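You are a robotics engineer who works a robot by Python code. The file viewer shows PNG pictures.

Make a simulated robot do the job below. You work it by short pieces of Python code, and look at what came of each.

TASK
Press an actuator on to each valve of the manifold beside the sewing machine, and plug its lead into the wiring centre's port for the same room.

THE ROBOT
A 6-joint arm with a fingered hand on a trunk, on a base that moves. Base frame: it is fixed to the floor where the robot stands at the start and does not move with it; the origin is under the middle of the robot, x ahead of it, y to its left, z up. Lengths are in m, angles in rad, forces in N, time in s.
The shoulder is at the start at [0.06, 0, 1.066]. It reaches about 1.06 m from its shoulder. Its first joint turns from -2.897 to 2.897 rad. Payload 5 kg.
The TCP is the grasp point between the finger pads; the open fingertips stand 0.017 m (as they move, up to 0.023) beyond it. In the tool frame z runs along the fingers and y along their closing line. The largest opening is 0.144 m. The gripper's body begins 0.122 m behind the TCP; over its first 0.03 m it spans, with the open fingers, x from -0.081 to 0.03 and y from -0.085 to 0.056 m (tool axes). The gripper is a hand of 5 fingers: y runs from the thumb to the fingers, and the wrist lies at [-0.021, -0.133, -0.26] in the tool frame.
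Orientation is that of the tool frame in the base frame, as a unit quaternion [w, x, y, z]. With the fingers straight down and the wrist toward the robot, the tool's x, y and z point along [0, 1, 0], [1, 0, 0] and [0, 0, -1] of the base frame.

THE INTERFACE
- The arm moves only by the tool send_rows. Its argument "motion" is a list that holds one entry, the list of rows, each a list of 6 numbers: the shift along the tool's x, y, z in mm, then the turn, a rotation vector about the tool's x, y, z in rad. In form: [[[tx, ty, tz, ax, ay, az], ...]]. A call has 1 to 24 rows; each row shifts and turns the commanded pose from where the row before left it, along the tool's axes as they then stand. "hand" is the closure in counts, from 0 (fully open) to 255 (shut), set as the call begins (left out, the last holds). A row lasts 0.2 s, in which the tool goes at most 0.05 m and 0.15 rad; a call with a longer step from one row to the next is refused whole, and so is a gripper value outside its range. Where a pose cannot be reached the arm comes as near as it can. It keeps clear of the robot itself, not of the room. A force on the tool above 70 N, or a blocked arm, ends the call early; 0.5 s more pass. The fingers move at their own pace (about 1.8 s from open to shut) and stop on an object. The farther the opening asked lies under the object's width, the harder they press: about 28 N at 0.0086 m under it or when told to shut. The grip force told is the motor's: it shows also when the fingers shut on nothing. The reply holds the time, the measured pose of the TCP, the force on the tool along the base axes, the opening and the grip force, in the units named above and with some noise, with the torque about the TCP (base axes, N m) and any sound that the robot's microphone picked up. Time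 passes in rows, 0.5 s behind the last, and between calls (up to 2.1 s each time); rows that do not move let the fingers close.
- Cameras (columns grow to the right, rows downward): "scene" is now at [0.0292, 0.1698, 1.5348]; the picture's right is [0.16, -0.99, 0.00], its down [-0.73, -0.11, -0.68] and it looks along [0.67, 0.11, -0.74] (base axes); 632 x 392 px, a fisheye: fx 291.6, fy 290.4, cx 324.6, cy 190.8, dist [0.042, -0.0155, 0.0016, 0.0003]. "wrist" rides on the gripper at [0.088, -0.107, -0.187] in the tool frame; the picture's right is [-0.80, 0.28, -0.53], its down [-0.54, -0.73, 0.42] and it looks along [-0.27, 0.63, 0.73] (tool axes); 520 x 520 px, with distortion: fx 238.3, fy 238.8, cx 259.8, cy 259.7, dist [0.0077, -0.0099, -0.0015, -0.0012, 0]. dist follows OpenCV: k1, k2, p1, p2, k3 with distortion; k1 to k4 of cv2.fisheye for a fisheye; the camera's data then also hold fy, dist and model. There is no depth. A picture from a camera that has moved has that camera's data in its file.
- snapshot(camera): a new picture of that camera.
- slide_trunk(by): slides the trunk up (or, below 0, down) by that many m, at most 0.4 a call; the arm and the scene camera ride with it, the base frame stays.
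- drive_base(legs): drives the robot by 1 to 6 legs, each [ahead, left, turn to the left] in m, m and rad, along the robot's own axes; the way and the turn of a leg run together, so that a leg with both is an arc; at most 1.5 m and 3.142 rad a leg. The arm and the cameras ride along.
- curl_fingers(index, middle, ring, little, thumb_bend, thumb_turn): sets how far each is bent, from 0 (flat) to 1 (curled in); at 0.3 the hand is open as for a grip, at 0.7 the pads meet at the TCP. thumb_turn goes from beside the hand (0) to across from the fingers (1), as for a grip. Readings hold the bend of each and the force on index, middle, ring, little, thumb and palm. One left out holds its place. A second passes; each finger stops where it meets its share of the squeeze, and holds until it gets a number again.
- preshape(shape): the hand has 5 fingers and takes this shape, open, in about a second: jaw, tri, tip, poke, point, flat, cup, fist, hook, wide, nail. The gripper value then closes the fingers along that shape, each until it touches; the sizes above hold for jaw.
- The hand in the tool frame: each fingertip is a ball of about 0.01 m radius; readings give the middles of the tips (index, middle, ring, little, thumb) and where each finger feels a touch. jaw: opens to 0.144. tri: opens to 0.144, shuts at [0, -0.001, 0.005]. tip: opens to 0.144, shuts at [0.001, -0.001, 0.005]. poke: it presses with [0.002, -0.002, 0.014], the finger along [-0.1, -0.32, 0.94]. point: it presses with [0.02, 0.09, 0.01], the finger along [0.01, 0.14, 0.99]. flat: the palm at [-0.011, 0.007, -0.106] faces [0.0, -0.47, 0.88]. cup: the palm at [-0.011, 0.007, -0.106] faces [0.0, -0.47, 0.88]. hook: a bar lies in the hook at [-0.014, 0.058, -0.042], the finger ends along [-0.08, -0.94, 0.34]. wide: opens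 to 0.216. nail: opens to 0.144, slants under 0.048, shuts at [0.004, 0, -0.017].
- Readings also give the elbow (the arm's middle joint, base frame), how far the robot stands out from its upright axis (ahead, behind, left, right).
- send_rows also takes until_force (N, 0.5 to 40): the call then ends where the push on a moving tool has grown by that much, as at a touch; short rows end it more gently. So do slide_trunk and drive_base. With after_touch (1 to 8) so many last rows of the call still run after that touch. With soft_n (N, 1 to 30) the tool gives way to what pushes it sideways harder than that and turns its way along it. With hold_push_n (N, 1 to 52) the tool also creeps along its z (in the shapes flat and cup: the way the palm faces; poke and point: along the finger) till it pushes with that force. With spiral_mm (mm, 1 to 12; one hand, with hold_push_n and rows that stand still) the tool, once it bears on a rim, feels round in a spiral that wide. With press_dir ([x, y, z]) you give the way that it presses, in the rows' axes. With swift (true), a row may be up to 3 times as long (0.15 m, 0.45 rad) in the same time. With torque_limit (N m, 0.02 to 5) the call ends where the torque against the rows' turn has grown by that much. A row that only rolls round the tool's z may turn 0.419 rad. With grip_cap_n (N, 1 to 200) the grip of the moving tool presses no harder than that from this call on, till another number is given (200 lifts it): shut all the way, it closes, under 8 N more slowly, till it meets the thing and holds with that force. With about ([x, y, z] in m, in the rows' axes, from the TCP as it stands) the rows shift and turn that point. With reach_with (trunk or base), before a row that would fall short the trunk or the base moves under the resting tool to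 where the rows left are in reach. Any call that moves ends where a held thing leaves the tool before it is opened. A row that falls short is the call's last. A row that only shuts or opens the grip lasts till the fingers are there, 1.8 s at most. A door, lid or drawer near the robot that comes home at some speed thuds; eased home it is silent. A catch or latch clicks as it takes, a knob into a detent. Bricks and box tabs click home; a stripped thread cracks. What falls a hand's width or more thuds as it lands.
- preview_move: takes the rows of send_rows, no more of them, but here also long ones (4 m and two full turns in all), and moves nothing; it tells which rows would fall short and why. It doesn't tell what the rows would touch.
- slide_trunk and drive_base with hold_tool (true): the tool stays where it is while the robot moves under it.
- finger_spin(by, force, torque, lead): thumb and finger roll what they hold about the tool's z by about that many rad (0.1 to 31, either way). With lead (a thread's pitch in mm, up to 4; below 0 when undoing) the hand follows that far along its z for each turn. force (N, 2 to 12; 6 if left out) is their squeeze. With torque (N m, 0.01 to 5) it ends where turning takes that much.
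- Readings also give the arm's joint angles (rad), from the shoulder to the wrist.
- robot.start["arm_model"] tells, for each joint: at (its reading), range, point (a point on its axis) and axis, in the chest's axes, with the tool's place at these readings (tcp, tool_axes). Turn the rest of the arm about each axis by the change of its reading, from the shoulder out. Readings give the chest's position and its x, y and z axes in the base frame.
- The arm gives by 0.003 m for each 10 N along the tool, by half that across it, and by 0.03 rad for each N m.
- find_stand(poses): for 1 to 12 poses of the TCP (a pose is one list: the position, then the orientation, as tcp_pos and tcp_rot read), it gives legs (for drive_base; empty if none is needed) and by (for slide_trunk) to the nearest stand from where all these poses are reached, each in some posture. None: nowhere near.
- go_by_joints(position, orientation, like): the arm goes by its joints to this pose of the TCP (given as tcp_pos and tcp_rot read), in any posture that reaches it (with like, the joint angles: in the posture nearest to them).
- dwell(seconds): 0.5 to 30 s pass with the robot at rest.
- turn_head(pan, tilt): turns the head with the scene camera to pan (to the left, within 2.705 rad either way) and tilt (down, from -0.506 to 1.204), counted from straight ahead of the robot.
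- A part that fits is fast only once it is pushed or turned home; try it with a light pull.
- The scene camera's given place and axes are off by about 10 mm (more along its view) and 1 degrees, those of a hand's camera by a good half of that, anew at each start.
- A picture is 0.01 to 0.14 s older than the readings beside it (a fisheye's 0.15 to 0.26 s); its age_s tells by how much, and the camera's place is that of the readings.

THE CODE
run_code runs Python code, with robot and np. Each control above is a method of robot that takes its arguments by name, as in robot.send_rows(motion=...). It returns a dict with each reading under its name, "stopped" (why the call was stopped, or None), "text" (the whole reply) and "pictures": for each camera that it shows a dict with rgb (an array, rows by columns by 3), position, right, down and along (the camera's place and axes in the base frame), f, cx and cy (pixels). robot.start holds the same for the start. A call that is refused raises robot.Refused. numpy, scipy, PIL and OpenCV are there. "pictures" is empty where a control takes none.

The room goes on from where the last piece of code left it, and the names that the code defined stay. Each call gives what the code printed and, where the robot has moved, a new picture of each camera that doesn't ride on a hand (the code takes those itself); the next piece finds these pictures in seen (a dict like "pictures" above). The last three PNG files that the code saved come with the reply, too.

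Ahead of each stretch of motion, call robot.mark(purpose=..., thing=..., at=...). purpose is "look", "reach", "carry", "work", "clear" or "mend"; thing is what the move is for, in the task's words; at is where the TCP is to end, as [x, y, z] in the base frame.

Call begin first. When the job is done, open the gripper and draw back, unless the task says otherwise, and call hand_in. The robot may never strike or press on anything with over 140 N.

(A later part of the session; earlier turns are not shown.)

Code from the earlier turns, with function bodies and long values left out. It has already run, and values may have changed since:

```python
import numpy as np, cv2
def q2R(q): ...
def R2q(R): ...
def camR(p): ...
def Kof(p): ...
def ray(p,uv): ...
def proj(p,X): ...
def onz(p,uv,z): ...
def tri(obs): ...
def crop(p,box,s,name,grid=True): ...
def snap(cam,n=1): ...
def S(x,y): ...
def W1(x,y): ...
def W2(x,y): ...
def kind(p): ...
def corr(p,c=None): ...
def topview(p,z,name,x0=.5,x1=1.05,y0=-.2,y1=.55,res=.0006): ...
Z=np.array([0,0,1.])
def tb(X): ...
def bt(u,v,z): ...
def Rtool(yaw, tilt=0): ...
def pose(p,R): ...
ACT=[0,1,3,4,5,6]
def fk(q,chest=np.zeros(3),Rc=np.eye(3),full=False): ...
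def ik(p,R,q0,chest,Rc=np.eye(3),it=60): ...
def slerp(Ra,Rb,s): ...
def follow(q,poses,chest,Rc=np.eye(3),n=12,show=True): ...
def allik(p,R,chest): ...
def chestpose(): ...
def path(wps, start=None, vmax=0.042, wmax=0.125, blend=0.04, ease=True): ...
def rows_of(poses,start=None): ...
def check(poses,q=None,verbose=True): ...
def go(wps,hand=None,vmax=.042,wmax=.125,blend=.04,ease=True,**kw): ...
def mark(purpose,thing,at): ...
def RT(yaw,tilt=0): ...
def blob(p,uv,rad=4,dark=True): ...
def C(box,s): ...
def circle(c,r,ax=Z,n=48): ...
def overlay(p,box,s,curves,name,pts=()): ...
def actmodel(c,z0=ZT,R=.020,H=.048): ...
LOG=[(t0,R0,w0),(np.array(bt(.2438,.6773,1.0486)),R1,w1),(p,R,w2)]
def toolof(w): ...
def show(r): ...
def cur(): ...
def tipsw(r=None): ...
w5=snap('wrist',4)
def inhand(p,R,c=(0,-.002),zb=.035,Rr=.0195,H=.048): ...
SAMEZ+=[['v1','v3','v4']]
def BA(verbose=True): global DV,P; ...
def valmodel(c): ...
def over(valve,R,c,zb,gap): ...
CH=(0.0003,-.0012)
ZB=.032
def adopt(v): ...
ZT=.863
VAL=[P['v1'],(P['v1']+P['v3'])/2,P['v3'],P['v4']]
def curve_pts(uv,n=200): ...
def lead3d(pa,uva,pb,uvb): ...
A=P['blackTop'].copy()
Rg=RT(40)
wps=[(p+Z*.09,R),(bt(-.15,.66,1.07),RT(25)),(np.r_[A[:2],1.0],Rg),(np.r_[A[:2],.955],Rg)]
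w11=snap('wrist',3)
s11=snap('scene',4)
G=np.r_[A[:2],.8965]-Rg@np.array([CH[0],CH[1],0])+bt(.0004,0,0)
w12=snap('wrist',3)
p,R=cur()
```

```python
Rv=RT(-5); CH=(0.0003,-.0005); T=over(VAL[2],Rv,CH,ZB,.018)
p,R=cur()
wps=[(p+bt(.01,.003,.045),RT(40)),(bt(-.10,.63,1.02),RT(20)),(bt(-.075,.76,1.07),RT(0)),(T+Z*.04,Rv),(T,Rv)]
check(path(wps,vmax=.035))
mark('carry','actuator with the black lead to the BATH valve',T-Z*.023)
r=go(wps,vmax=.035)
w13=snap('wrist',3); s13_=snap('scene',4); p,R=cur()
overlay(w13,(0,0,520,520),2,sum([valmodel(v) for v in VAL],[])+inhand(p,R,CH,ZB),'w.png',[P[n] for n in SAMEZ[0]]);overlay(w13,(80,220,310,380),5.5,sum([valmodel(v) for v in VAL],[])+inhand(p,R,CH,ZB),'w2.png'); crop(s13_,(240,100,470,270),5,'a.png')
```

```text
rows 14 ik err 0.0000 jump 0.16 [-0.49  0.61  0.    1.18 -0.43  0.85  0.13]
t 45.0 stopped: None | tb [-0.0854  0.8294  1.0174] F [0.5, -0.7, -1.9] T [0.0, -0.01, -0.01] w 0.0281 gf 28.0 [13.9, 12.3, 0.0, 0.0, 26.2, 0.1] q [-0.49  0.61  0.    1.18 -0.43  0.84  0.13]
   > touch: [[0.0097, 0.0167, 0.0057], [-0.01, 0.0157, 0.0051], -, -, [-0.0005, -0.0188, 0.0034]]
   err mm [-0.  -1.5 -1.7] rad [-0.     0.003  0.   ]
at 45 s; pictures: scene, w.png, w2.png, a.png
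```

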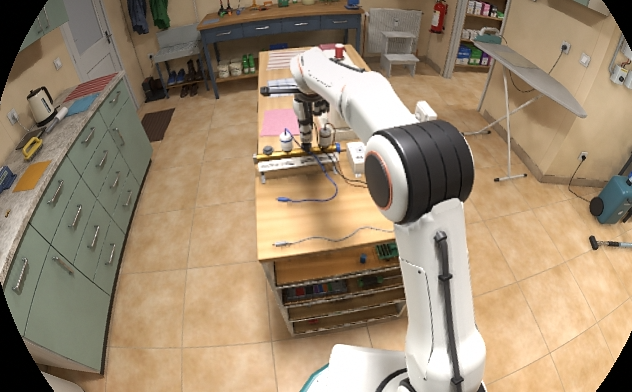

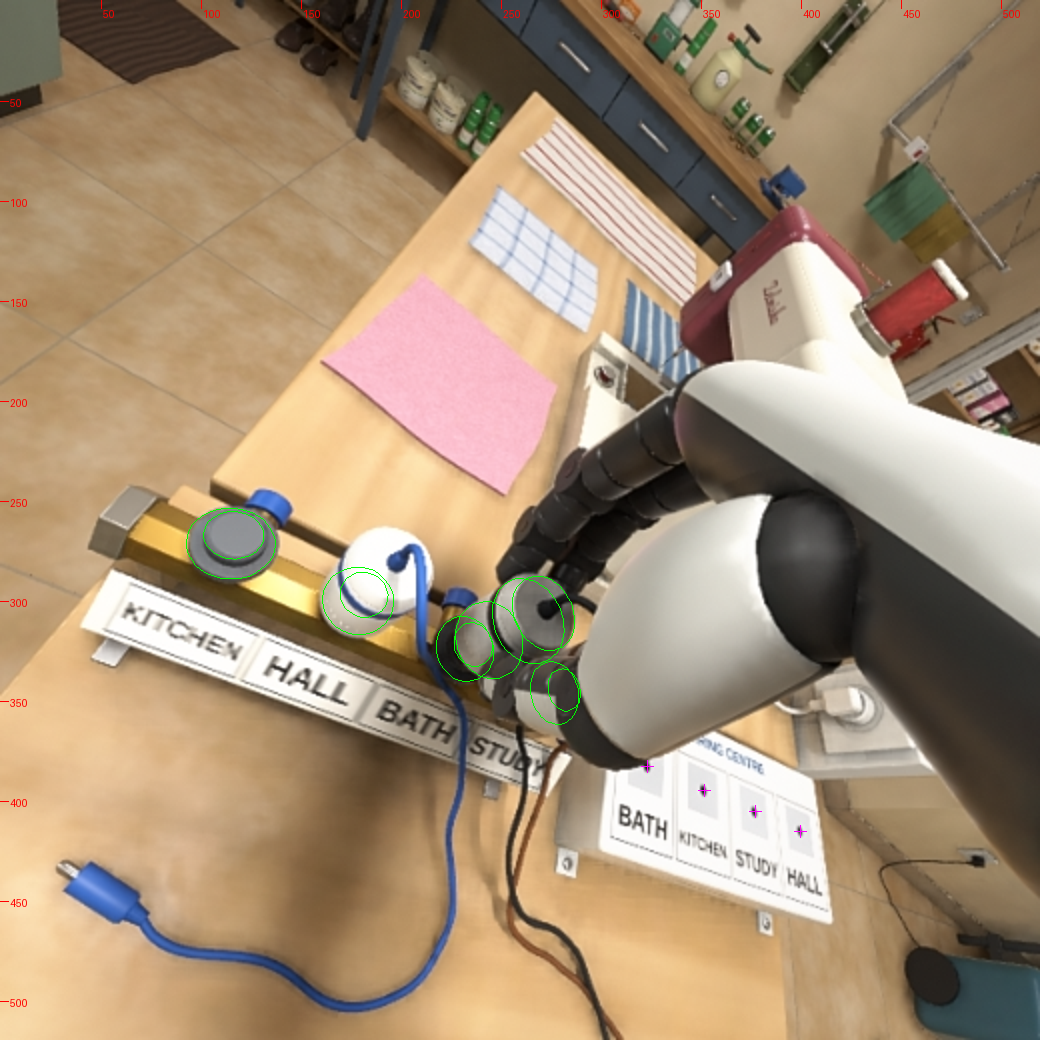

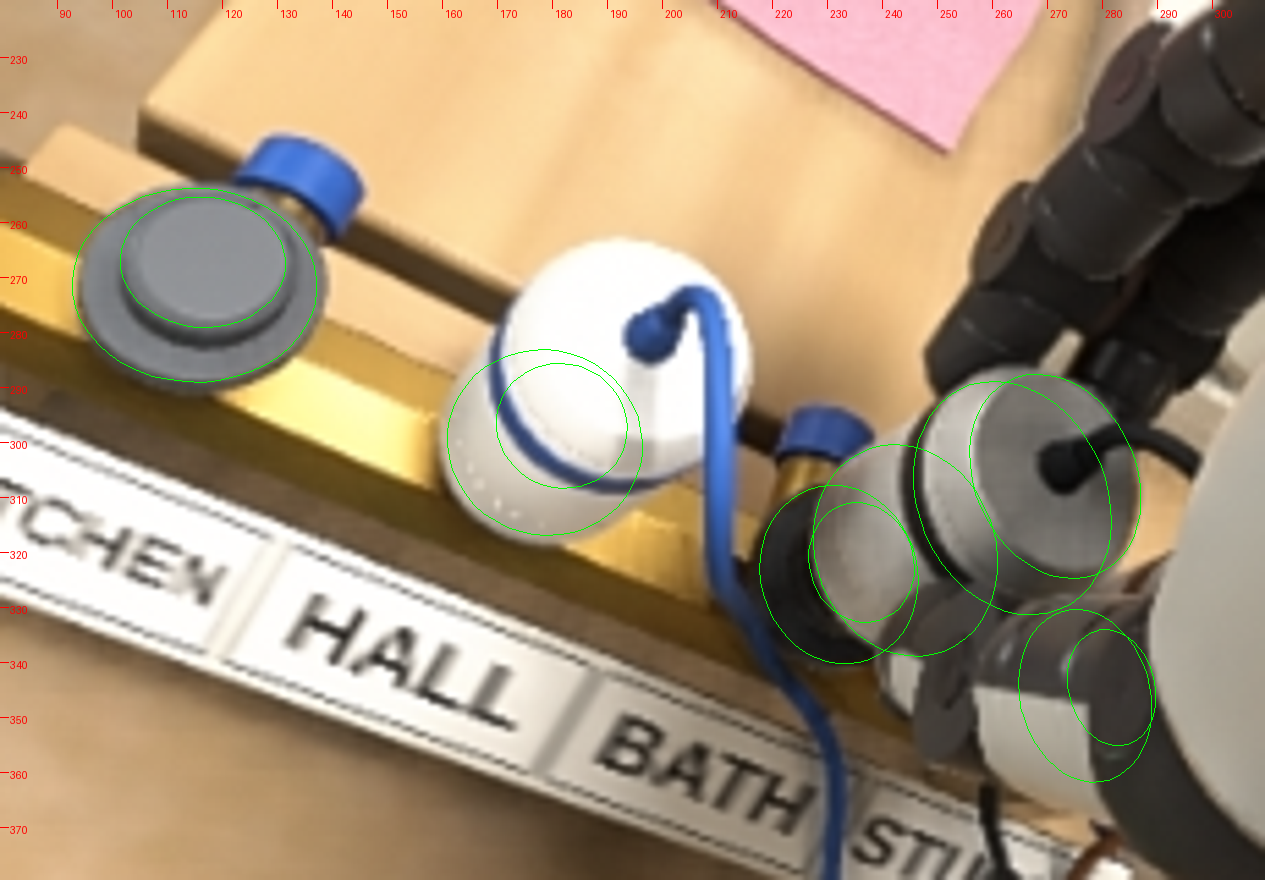

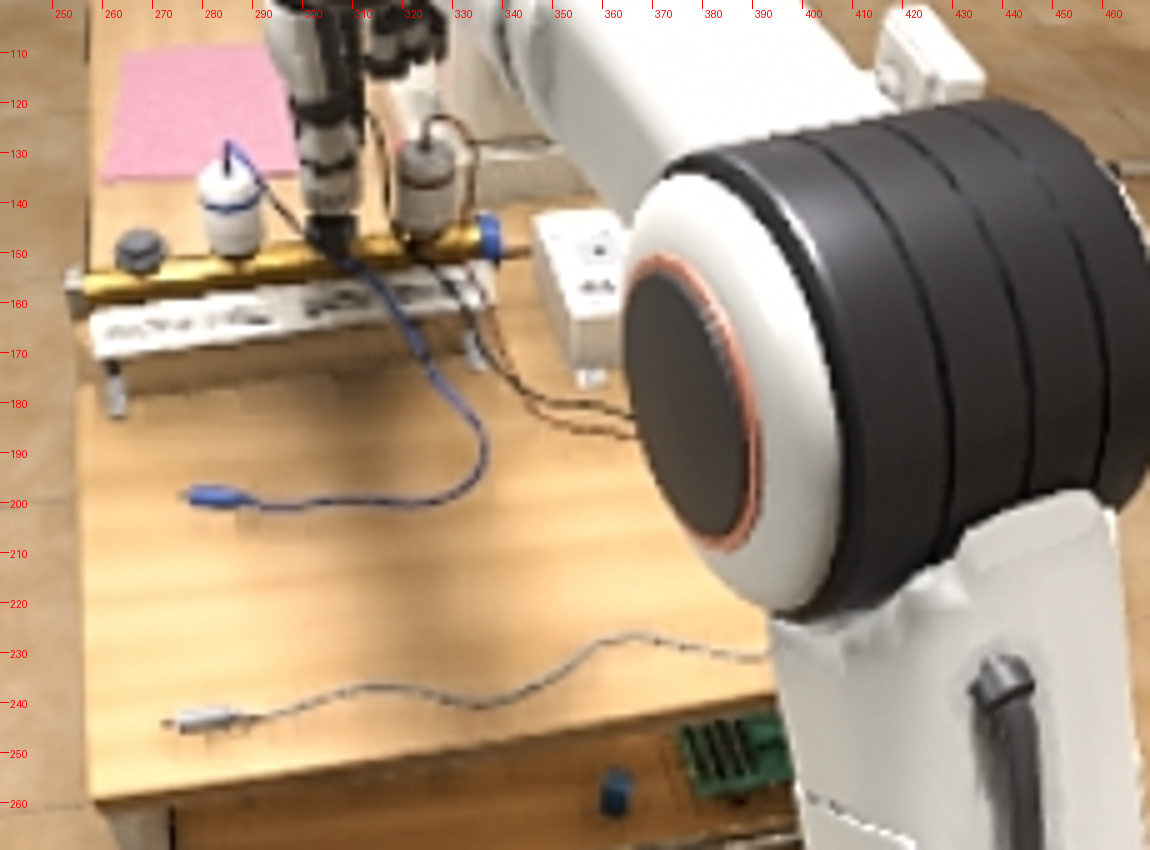

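```python
p,R=cur()
mark('work','press the black actuator on to the BATH valve',bt(-.0867,.8297,.997))
p1=bt(-.0867,.8297,p[2]-.005)
rows=rows_of([(p1-Z*.004*i,Rv) for i in range(3)]+[(p1-Z*(.008+.0025*i),Rv) for i in range(1,10)])
r=show(robot.send_rows(motion=[rows],until_force=15)); print(r['fingertips'])
z_home=cur()[0][2]
if 'snap' in r['text']:
    r=show(robot.send_rows(motion=[[[0,0,-2.4,0,0,0]]*2+[[0]*6]*2])); print(cur()[0][2]-z_home)
```

```text
t 48.0 stopped: stopped in row 12: the force on the tool changed by as much as was asked; the commanded pose now lies on the row's line, as far along as the tool got | tb [-0.0889  0.8302  0.9968] F [-2.0, -2.6, 2.6] T [0.01, 0.01, -0.05] w 0.028 gf 27.6 [13.2, 12.8, 0.1, 0.0, 28.2, 0.1] q [-0.5   0.63  0.    1.22 -0.44  0.79  0.17]
   > touch: [[0.009, 0.0165, 0.0047], [-0.011, 0.0162, 0.0042], -, -, [-0.001, -0.0211, 0.0043]]
   > heard: snap
   > stopped in row 12: the force on the tool changed by as much as was asked; the commanded pose now lies on the row's line, as far along as the tool got
[[0.0125, 0.0233, 0.0047], [-0.0128, 0.0222, 0.0051], [-0.0354, -0.0066, -0.0931], [-0.0519, -0.0075, -0.0996], [-0.0008, -0.0272, 0.0043]]
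t 48.8 stopped: None | tb [-0.0876  0.8284  0.9977] F [-0.5, -2.6, -5.6] T [0.02, 0.07, -0.02] w 0.0281 gf 28.1 [13.3, 12.6, 0.0, 0.0, 26.4, 0.0] q [-0.5   0.62  0.    1.22 -0.44  0.79  0.18]
   > mean force: [-0.56, -2.11, -5.67]
   > touch: [[0.0088, 0.0166, 0.0046], [-0.01, 0.0159, 0.0055], -, -, [-0.0018, -0.0191, 0.0041]]
0.0009216727252583379
at 49 s; pictures: scene
```

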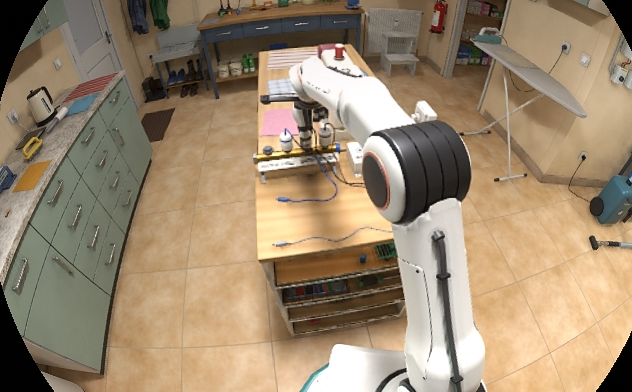

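```python
A=P['greyTop'].copy(); p,R=cur(); Rg=RT(-50)
wps=[(p+Z*.09,R),(bt(.03,.70,1.08),RT(-22)),(np.r_[A[:2],1.0],Rg),(np.r_[A[:2],.955],Rg)]
q_=check(path(wps)); check(path([(np.r_[A[:2],.896],Rg)],start=wps[-1],vmax=.025),q_)
mark('clear','actuator with the black lead',p+Z*.07)
r=show(robot.send_rows(motion=[[[0]*6]],hand=155))
mark('reach','actuator with the grey lead',np.r_[A[:2],.897])
r=go(wps)
w14=snap('wrist',3); s14=snap('scene',4)
overlay(w14,(0,0,520,520),2,actmodel(A,ZT,.0195),'w.png',[P[n] for n in SAMEZ[0]]); overlay(w14,(160,220,300,380),6,actmodel(A,ZT,.0195),'w2.png',[A]); crop(s14,(240,100,470,270),5,'a.png')
```

```text
rows 16 ik err 0.0000 jump 0.16 [-0.03 -0.02  0.    2.2  -0.87  0.58  0.97]
rows 4 ik err 0.0000 jump 0.11 [-0.03  0.09  0.    2.25 -1.09  0.45  1.28]
t 51.4 stopped: None | tb [-0.0875  0.8303  0.9976] F [0.5, 0.6, -0.7] T [0.04, -0.01, -0.01] w 0.0565 gf 0.1 [0.0, 0.0, 0.1, 0.0, 0.0, 0.0] q [-0.5   0.62  0.    1.23 -0.44  0.78  0.18]
   > mean force: [-0.41, -0.28, -0.28]
t 55.0 stopped: None | tb [0.2305 0.5273 0.9606] F [0.3, 0.0, 0.8] T [0.0, -0.01, 0.02] w 0.0565 gf 0.1 [0.0, 0.1, 0.0, 0.1, 0.0, 0.0] q [-0.03 -0.03  0.    2.2  -0.87  0.59  0.97]
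   err mm [-4.1 -1.1  5.6] rad [-0.001 -0.003 -0.003]
at 55 s; pictures: scene, w.png, w2.png, a.png
```

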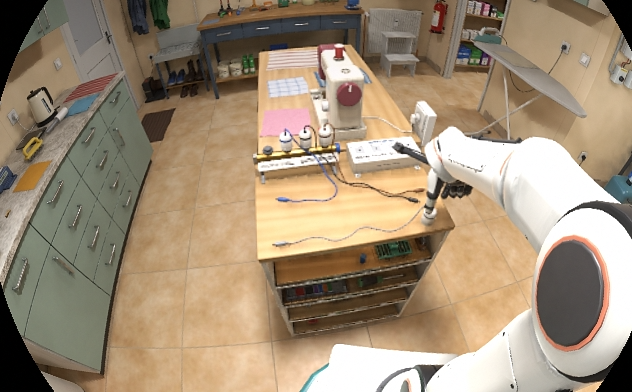

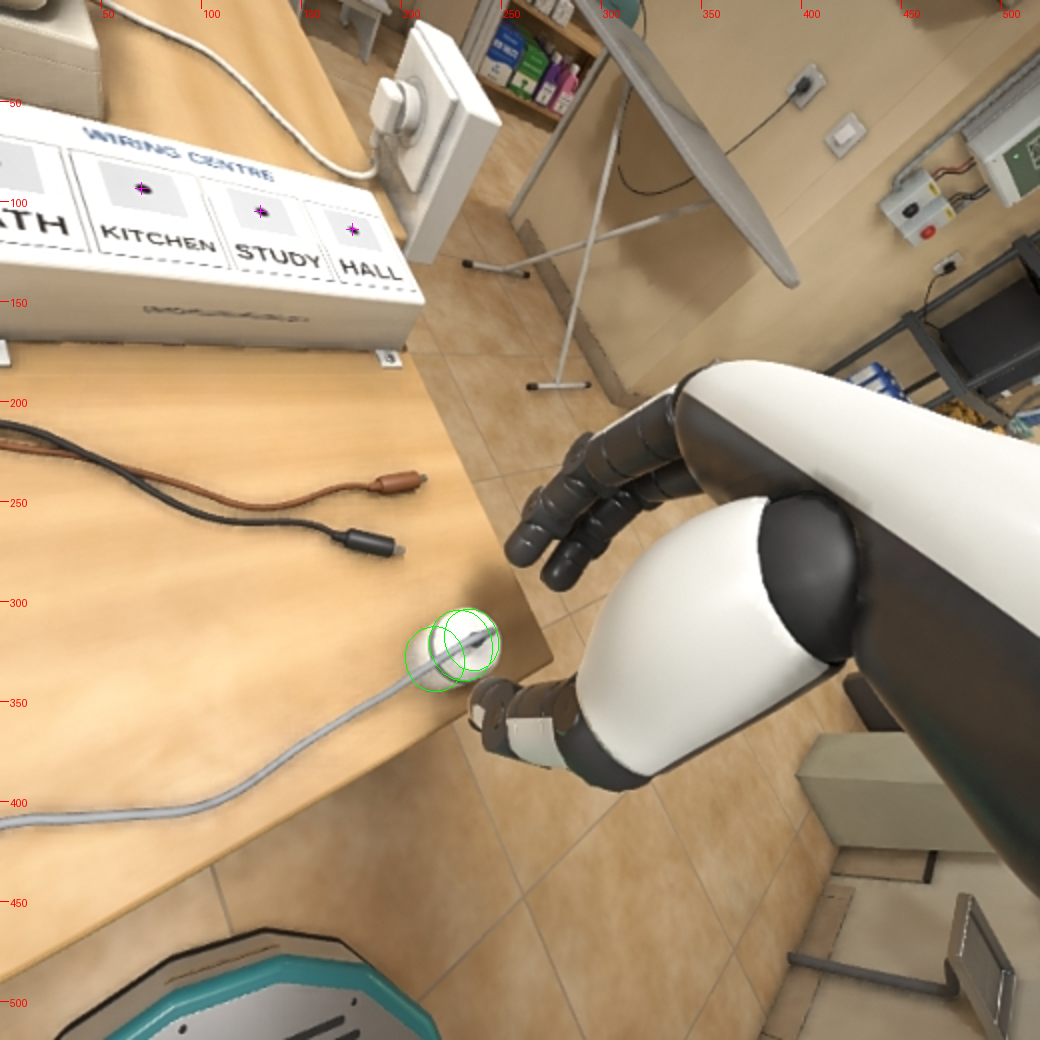

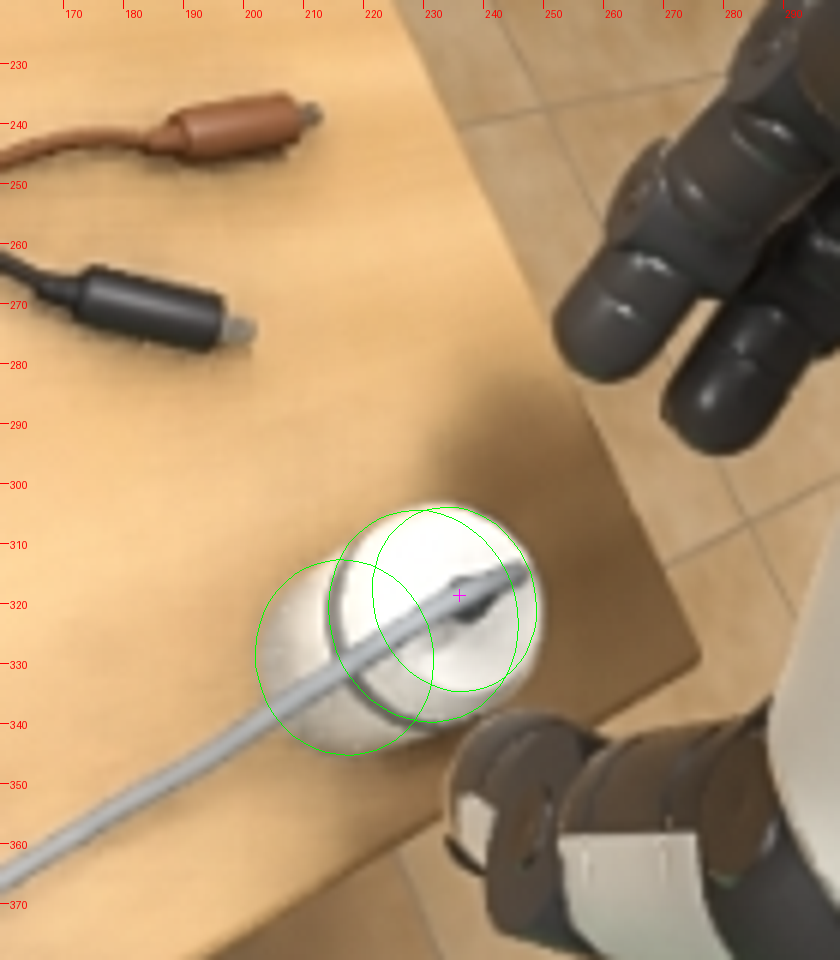

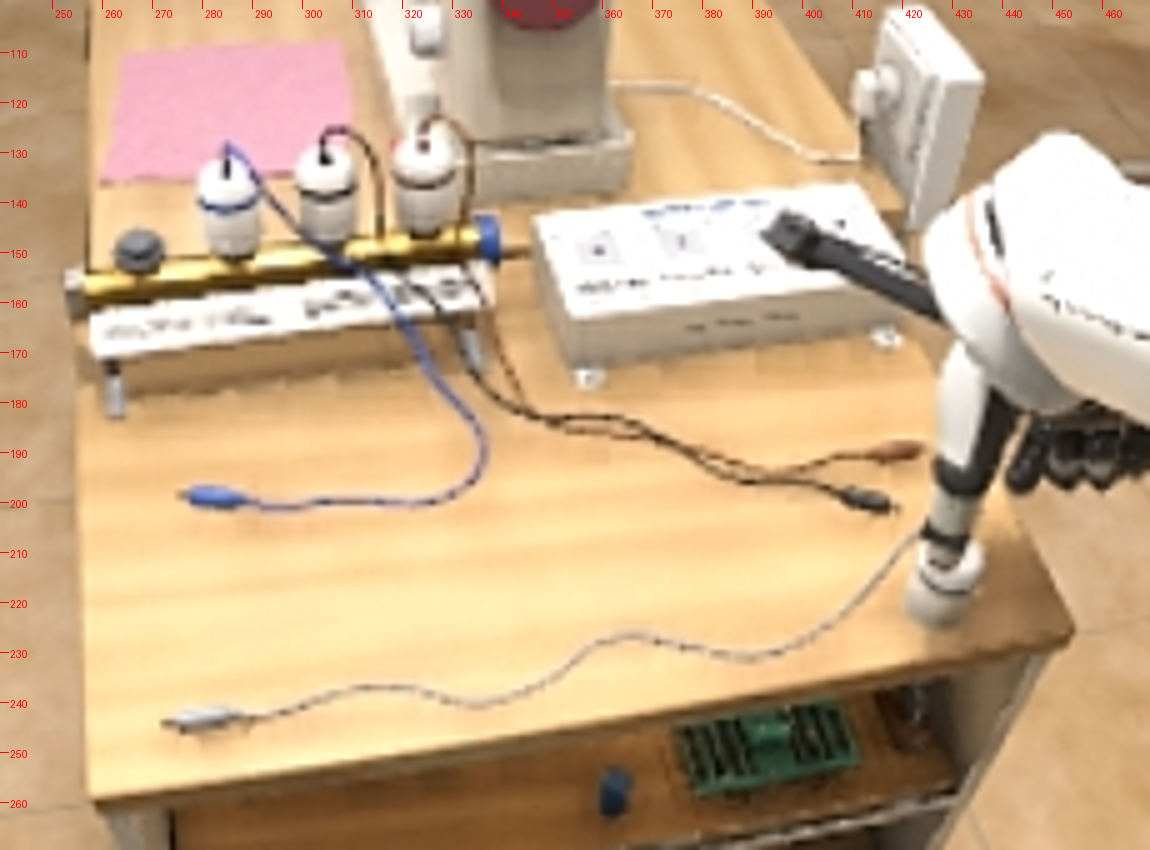

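```python
G=np.r_[A[:2],.8965]-Rg@np.array([CH[0],CH[1],0])
r=go([(G+Z*.03,Rg),(G,Rg)],vmax=.028,blend=.015)
r=show(robot.send_rows(motion=[[[0]*6]],hand=255))
w15=snap('wrist',3); p,R=cur()
overlay(w15,(190,230,320,380),6,inhand(p,R,CH,ZB),'w2.png',list(tipsw()))
```

```text
t 56.4 stopped: None | tb [0.23   0.5332 0.8951] F [-0.3, -0.2, -0.8] T [-0.02, 0.01, -0.02] w 0.0565 gf 0.2 [0.0, 0.0, 0.0, 0.0, 0.1, 0.0] q [-0.03  0.1   0.    2.25 -1.09  0.46  1.28]
   err mm [ 1.   1.9 -1.4] rad [-0.001  0.004  0.004]
t 57.9 stopped: None | tb [0.2301 0.5333 0.8953] F [-0.8, -0.2, -0.3] T [-0.01, -0.02, 0.02] w 0.032 gf 16.5 [2.2, 2.5, 0.0, 0.0, 5.2, 0.1] q [-0.03  0.1   0.    2.25 -1.09  0.46  1.28]
   > mean force: [0.03, -0.2, -0.02]
   > touch: [[0.0067, 0.0166, 0.0062], [-0.0087, 0.0179, 0.0047], -, -, [-0.0006, -0.019, 0.0039]]
at 58 s; pictures: scene, w2.png
```

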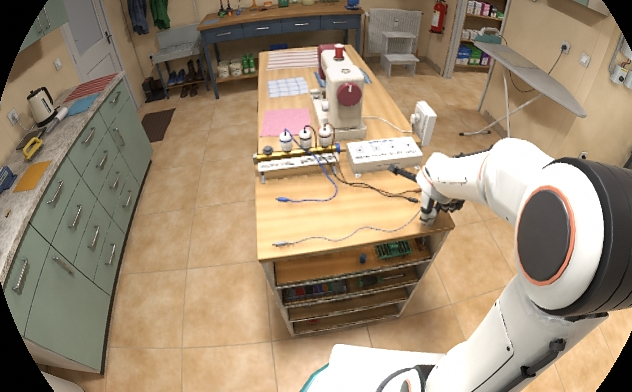

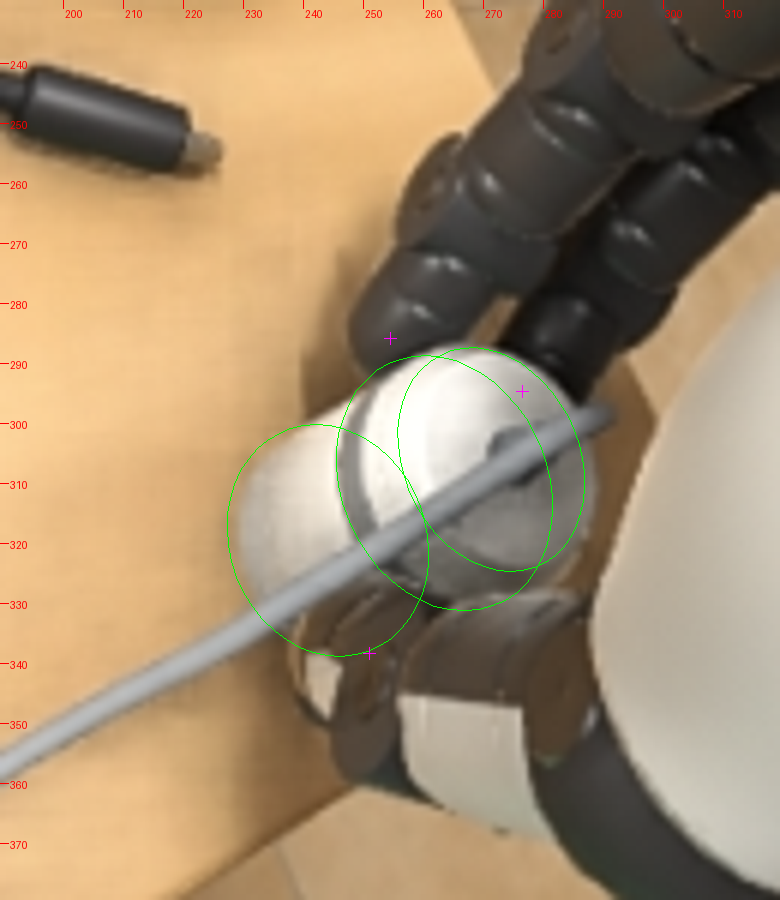

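```python
Rv=RT(40); T=over(VAL[0],Rv,CH,ZB,.018)
p,R=cur()
wps=[(p+bt(-.012,.01,.055),RT(-50)),(bt(.04,.62,1.03),RT(-15)),(bt(-.18,.70,1.055),RT(25)),(T+bt(-.003,-.01,.04),Rv),(T,Rv)]
check(path(wps,vmax=.035))
mark('carry','actuator with the grey lead to the KITCHEN valve',T-Z*.023)
r=go(wps,vmax=.035)
w16=snap('wrist',3); s16=snap('scene',4); p,R=cur()
overlay(w16,(0,0,520,520),2,sum([valmodel(v) for v in VAL],[])+inhand(p,R,CH,ZB),'w.png',[P[n] for n in SAMEZ[0]]);overlay(w16,(160,240,340,420),6,sum([valmodel(v) for v in VAL],[])+inhand(p,R,CH,ZB),'w2.png'); crop(s16,(240,100,470,270),5,'a.png')
```

```text
rows 21 ik err 0.0002 jump 0.24 [-0.53  0.82  0.    0.85  0.08  1.09 -0.94]
t 62.6 stopped: None | tb [-0.2115  0.8319  1.0213] F [0.7, 0.6, -1.6] T [-0.05, 0.0, -0.03] w 0.0298 gf 28.1 [11.8, 14.1, 0.0, 0.0, 25.0, 0.1] q [-0.53  0.82  0.    0.84  0.08  1.09 -0.94]
   > touch: [[0.0082, 0.0177, 0.0048], [-0.01, 0.019, 0.0052], -, -, [-0.0005, -0.0173, 0.0035]]
   err mm [2.8 0.  2.2] rad [-0.001  0.002 -0.004]
at 63 s; pictures: scene, w.png, w2.png, a.png
```

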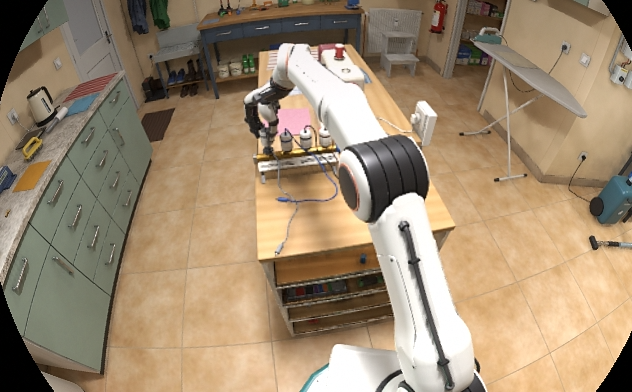

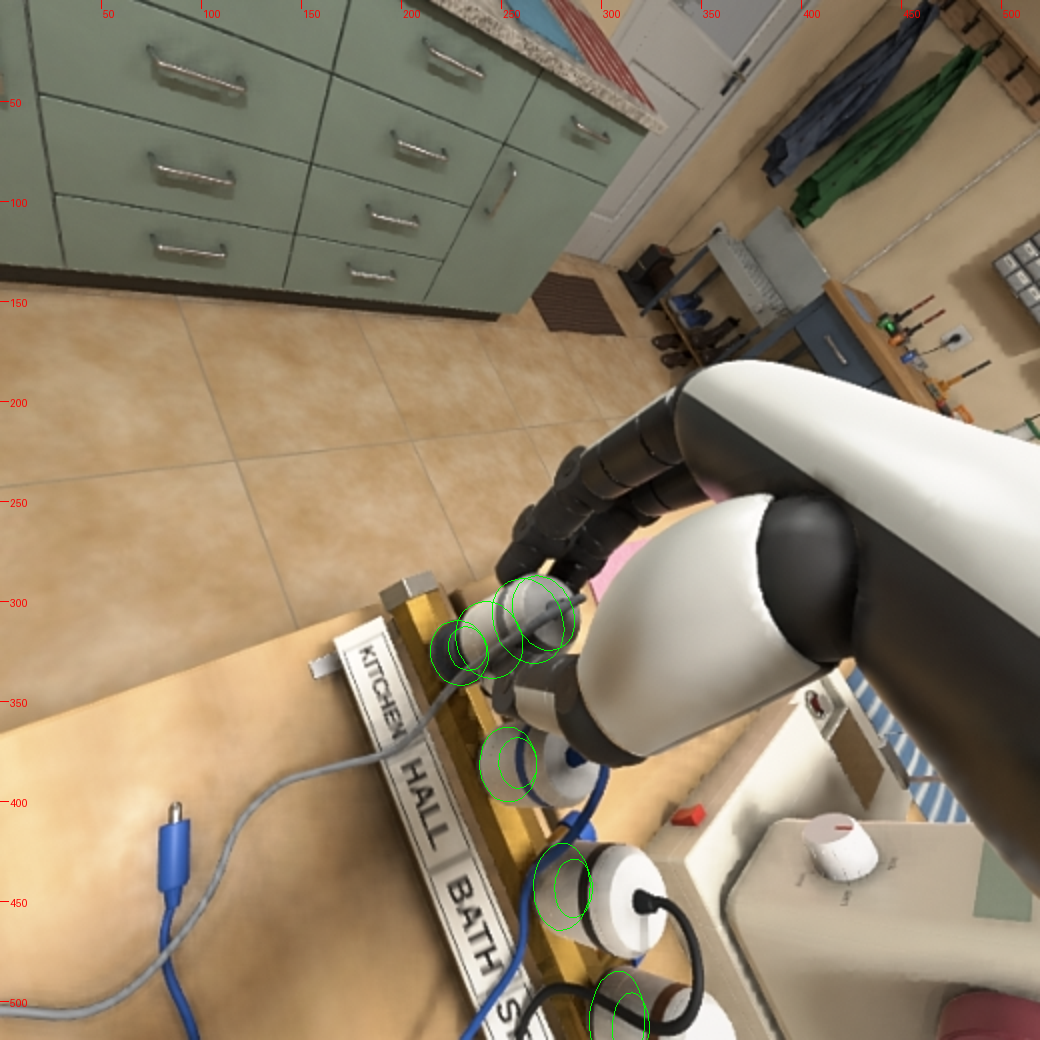

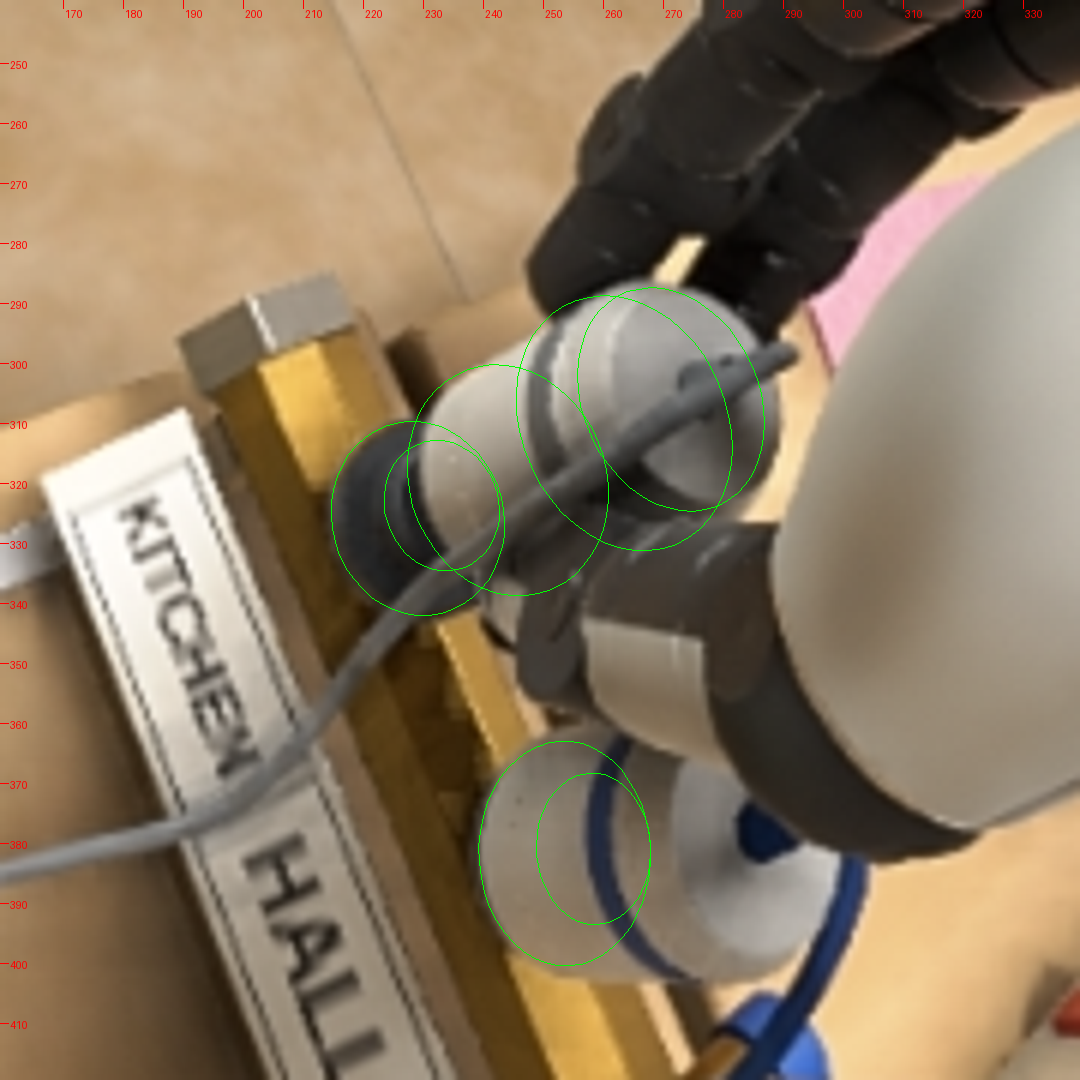

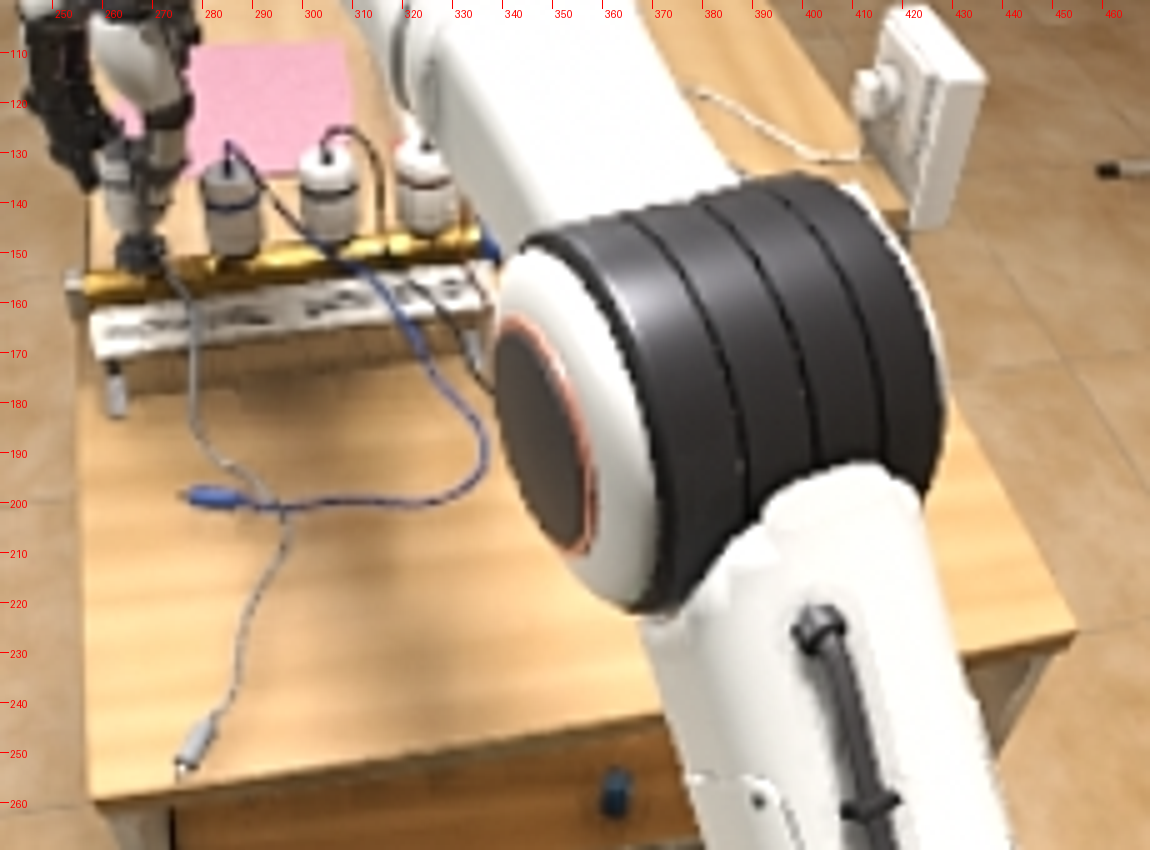

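```python
p,R=cur(); T=over(VAL[0],Rv,(-.0005,.001),ZB,0); print(tb(T),tb(LOG[-1][0]))
mark('work','press the grey actuator on to the KITCHEN valve',np.r_[T[:2],.996])
p1=np.r_[T[:2],p[2]-.005]
rows=rows_of([(p1-Z*.004*i,Rv) for i in range(4)]+[(p1-Z*(.012+.0025*i),Rv) for i in range(1,11)])
r=show(robot.send_rows(motion=[rows],until_force=15)); print(r['fingertips'])
z_home=cur()[0][2]
if 'snap' in r['text']:
    r=show(robot.send_rows(motion=[[[0,0,-2.4,0,0,0]]*2+[[0]*6]*2])); print(cur()[0][2]-z_home)
s17=snap('scene',6); crop(s17,(240,110,360,270),7,'a.png')
```

```text
[-0.2121  0.8276  1.0011] [-0.2124  0.8327  1.019 ]
t 65.6 stopped: stopped in row 12: the force on the tool changed by as much as was asked; the commanded pose now lies on the row's line, as far along as the tool got | tb [-0.2141  0.8252  0.9976] F [-4.1, 0.5, 1.4] T [0.02, -0.02, 0.01] w 0.0298 gf 28.1 [13.0, 14.1, 0.0, 0.0, 27.2, 0.0] q [-0.53  0.8   0.    0.93  0.14  1.01 -0.96]
   > touch: [[0.0082, 0.0173, 0.0055], [-0.0097, 0.0189, 0.0048], -, -, [0.0005, -0.0185, 0.0038]]
   > heard: snap
   > stopped in row 12: the force on the tool changed by as much as was asked; the commanded pose now lies on the row's line, as far along as the tool got
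[[0.0111, 0.0231, 0.0051], [-0.0125, 0.0255, 0.0049], [-0.0359, -0.0055, -0.0931], [-0.0529, -0.0067, -0.0999], [0.0004, -0.0255, 0.0041]]
t 66.5 stopped: None | tb [-0.2133  0.8259  0.9968] F [-1.3, 1.7, -4.7] T [0.04, -0.04, 0.05] w 0.0296 gf 27.6 [13.0, 14.1, 0.0, 0.0, 25.3, 0.0] q [-0.53  0.8   0.    0.93  0.13  1.01 -0.96]
   > mean force: [-2.86, 1.7, -4.66]
   > touch: [[0.0085, 0.0179, 0.0043], [-0.0107, 0.0193, 0.0053], -, -, [0.0, -0.0181, 0.0039]]
-0.0007952436191960288
at 67 s; pictures: scene, a.png
```

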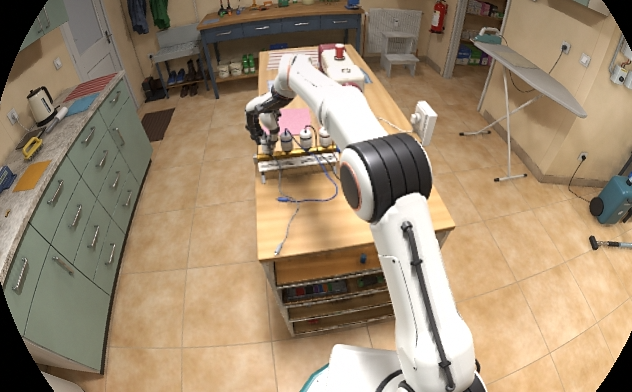

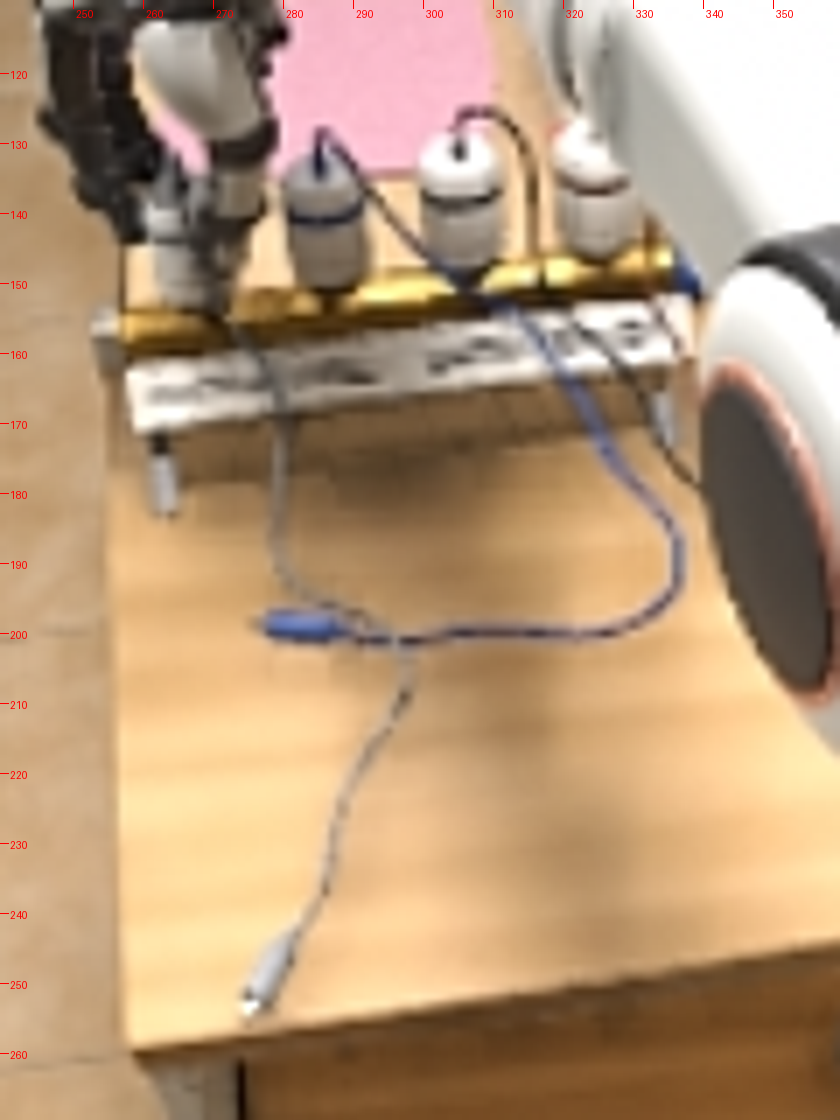

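```python
ZT=.862; PR=.007
def plugfrom(p,front,rear,z=None):
    q=corr(p); z=z or ZT+PR; f=onz(q,front,z); r_=onz(q,rear,z); a_=(f-r_); L=np.linalg.norm(a_); a_/=L
    t=tb(a_); print('mid',tb((f+r_)/2),'len %.4f'%L,'dir',t,'yaw %.1f'%np.degrees(np.arctan2(-t[1],-t[0]))); return (f+r_)/2,a_
def plugmodel(m,a_,L=.032,R_=PR,pin=.010):
    f=m+a_*L/2; b=m-a_*L/2
    return [circle(f,R_,a_),circle(b,R_,a_),circle(f+a_*pin,.00275,a_),np.array([b-a_*.012,f+a_*pin])]
c=C((0,270),6); PL={}
PL['blue']=plugfrom(w5,c(551,342),c(551,494))
plugfrom(w16,(87.5,411.5),(86.5,445))
a=C((160,220),6)
PL['black']=plugfrom(w14,a(217,324),a(80,295)); PL['brown']=plugfrom(w14,a(293,120),a(178,138))
c7=C((240,110),7); PL['grey']=plugfrom(s17,c7(256,996),c7(286,944))
overlay(w14,(160,220,220,290),12,plugmodel(*PL['black'])+plugmodel(*PL['brown']),'w.png')
overlay(w5,(65,310,120,370),12,plugmodel(*PL['blue']),'w2.png')
overlay(w15,(170,190,240,270),10,plugmodel(*PL['black'])+plugmodel(*PL['brown']),'a.png')
```

```text
mid [-0.1832  0.6927  0.869 ] len 0.0288 dir [-0.9976  0.0691  0.    ] yaw -4.0
mid [-0.1834  0.6913  0.869 ] len 0.0287 dir [-0.9619  0.2733  0.    ] yaw -15.9
mid [0.2174 0.6113 0.869 ] len 0.0282 dir [ 0.8811 -0.473   0.    ] yaw 151.8
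mid [0.253  0.6478 0.869 ] len 0.0289 dir [ 0.9999 -0.0169  0.    ] yaw 179.0
mid [-0.2106  0.5151  0.869 ] len 0.0258 dir [-0.5283 -0.849   0.    ] yaw 58.1
at 67 s; pictures: w.png, w2.png, a.png
```

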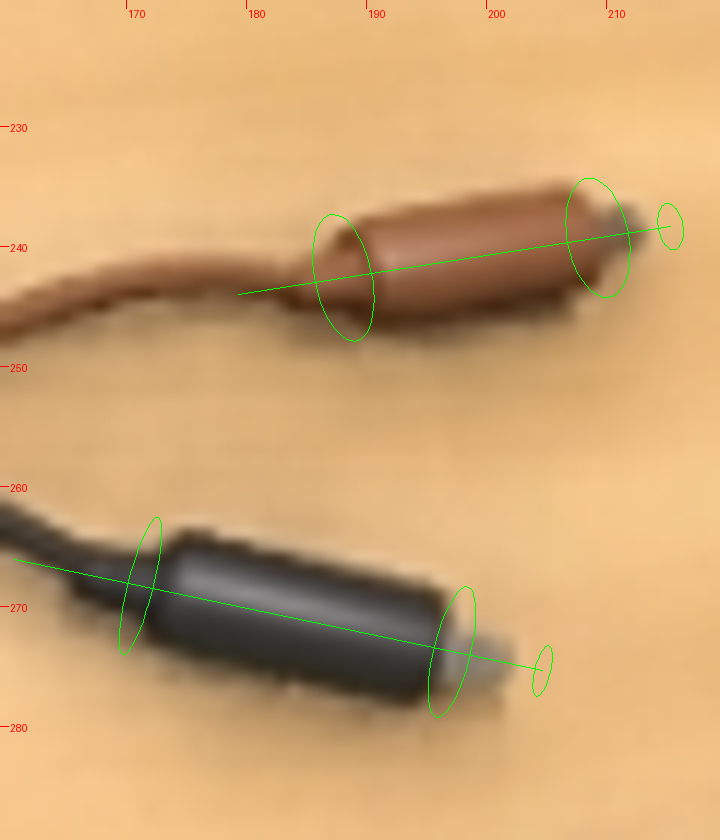

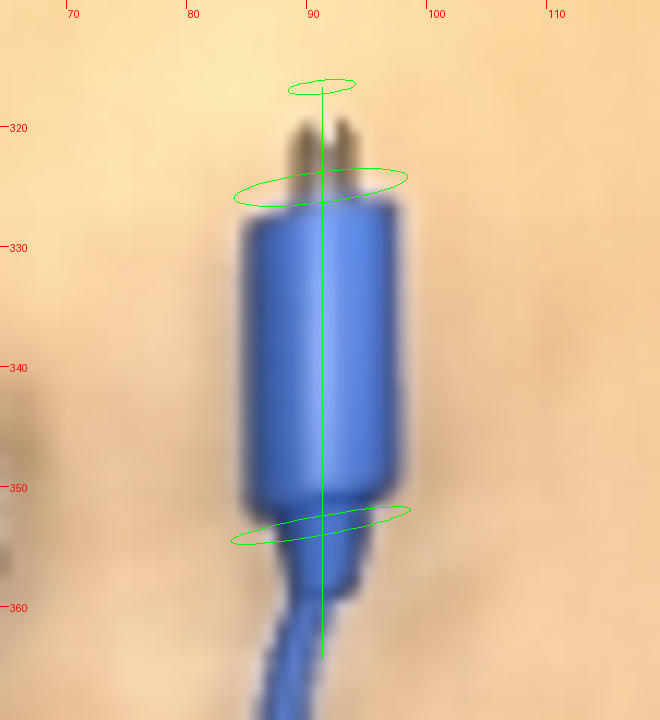

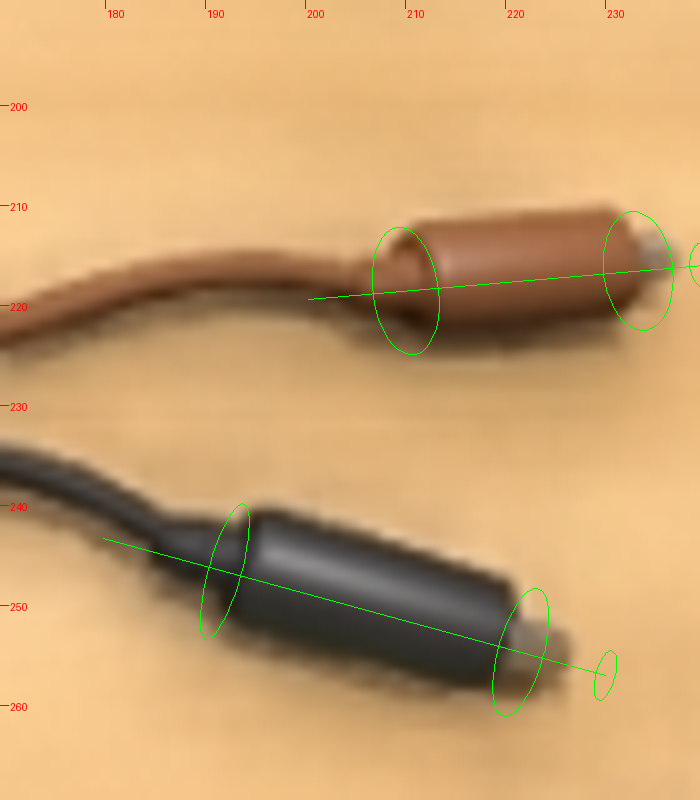

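```python
def plugmodel(m,a_,L=.028,R_=.006,pin=.008):
    f=m+a_*L/2; b=m-a_*L/2
    return [circle(f,R_,a_),circle(b,R_,a_),circle(f+a_*pin,.00275,a_),np.array([b-a_*.009,f+a_*pin])]
PR=.006
def ikB(p,R,chest,seed):
    s=np.array(seed,float); s[0]=-np.arctan2(p[1]-chest[1],p[0]-chest[0]-.06)
    q,e=ik(p,R,s,chest,it=100); return '%s e%.3f'%(q[ACT].round(2),e)
for du,dv,dz in[(0,0,0),(0,0,.1),(0,.08,0),(0,.08,.1),(0,.08,-.15),(.15,.08,0),(.3,.08,0),(-.15,.08,0)]:
    ch=np.array([0,0,1.065])+bt(du,dv,dz)
    print((du,dv,dz))
    for nm,p_,yw in[('black',bt(.217,.611,.877),152),('brown',bt(.253,.648,.877),179)]:
        print('   ',nm,'B',ikB(p_,RT(yw,35),ch,[0,.8,0,1.4,-2.6,-1.8,1.0]),' A',ikB(p_,RT(yw,35),ch,[0,.8,0,1.4,-1,1.9,2.7]))
```

```text
(0, 0, 0)
    black B [-0.55  2.06  0.03  2.86 -2.86  1.72] e0.465  A [-0.62  2.06  0.03 -2.71  2.82 -3.  ] e0.547
    brown B [-0.25  1.11  0.83 -2.8  -2.38  1.05] e0.000  A [-0.25  1.11  0.83 -1.45  2.38  2.4 ] e0.000
(0, 0, 0.1)
    black B [ 0.32  1.78  0.03  0.17 -2.67  2.94] e0.763  A [-0.57  2.06  0.03 -2.67  2.86 -3.  ] e0.512
    brown B [-0.25  1.27  0.78 -2.86 -2.21  1.  ] e0.014  A [-0.25  1.27  0.78 -1.32  2.21  2.57] e0.000
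(0, 0.08, 0)
    black B [-0.18  0.92  1.17 -2.5  -2.38  1.46] e0.000  A [-0.18  0.92  1.17 -1.16  2.38  2.81] e0.000
    brown B [-0.24  0.84  1.32 -2.86 -2.07  0.96] e0.049  A [-0.24  0.84  1.32 -1.23  2.06  2.71] e0.000
(0, 0.08, 0.1)
    black B [-0.18  1.08  1.14 -2.64 -2.17  1.35] e0.000  A [-0.18  1.08  1.14 -1.01  2.17  2.98] e0.000
    brown B [-0.24  1.01  1.28 -2.86 -1.9   0.94] e0.083  A [-0.24  1.01  1.29 -1.14  1.89  2.87] e0.000
(0, 0.08, -0.15)
    black B [-0.48  2.06  0.03  2.86 -2.86  1.32] e0.523  A [-0.64  2.06  0.03 -2.59  2.53 -3.  ] e0.615
    brown B [-0.24  0.67  1.22 -2.76 -2.45  1.06] e0.000  A [-0.24  0.67  1.22 -1.51  2.45  2.31] e0.000
(0.15, 0.08, 0)
    black B [-0.4   0.89  1.22 -2.31 -2.41  1.68] e0.000  A [-0.4   0.89  1.22 -1.    2.41  2.99] e0.000
    brown B [-0.47  0.84  1.32 -2.75 -2.2   1.21] e0.000  A [-0.47  0.84  1.32 -1.16  2.2   2.8 ] e0.000
(0.3, 0.08, 0)
    black B [-0.62  0.97  1.08 -2.04 -2.54  1.98] e0.000  A [-0.62  0.97  1.08 -0.92  2.54  3.  ] e0.028
    brown B [-0.69  0.95  1.13 -2.43 -2.44  1.53] e0.000  A [-0.69  0.94  1.13 -1.17  2.44  2.8 ] e0.000
(-0.15, 0.08, 0)
    black B [ 0.03  1.06  0.92 -2.6  -2.48  1.31] e0.000  A [ 0.03  1.06  0.92 -1.39  2.48  2.51] e0.000
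    brown B [-0.03  0.93  1.13 -2.86 -2.03  0.73] e0.112  A [-0.02  0.93  1.15 -1.33  1.99  2.55] e0.000
at 67 s; pictures: none, as the robot has not moved
```

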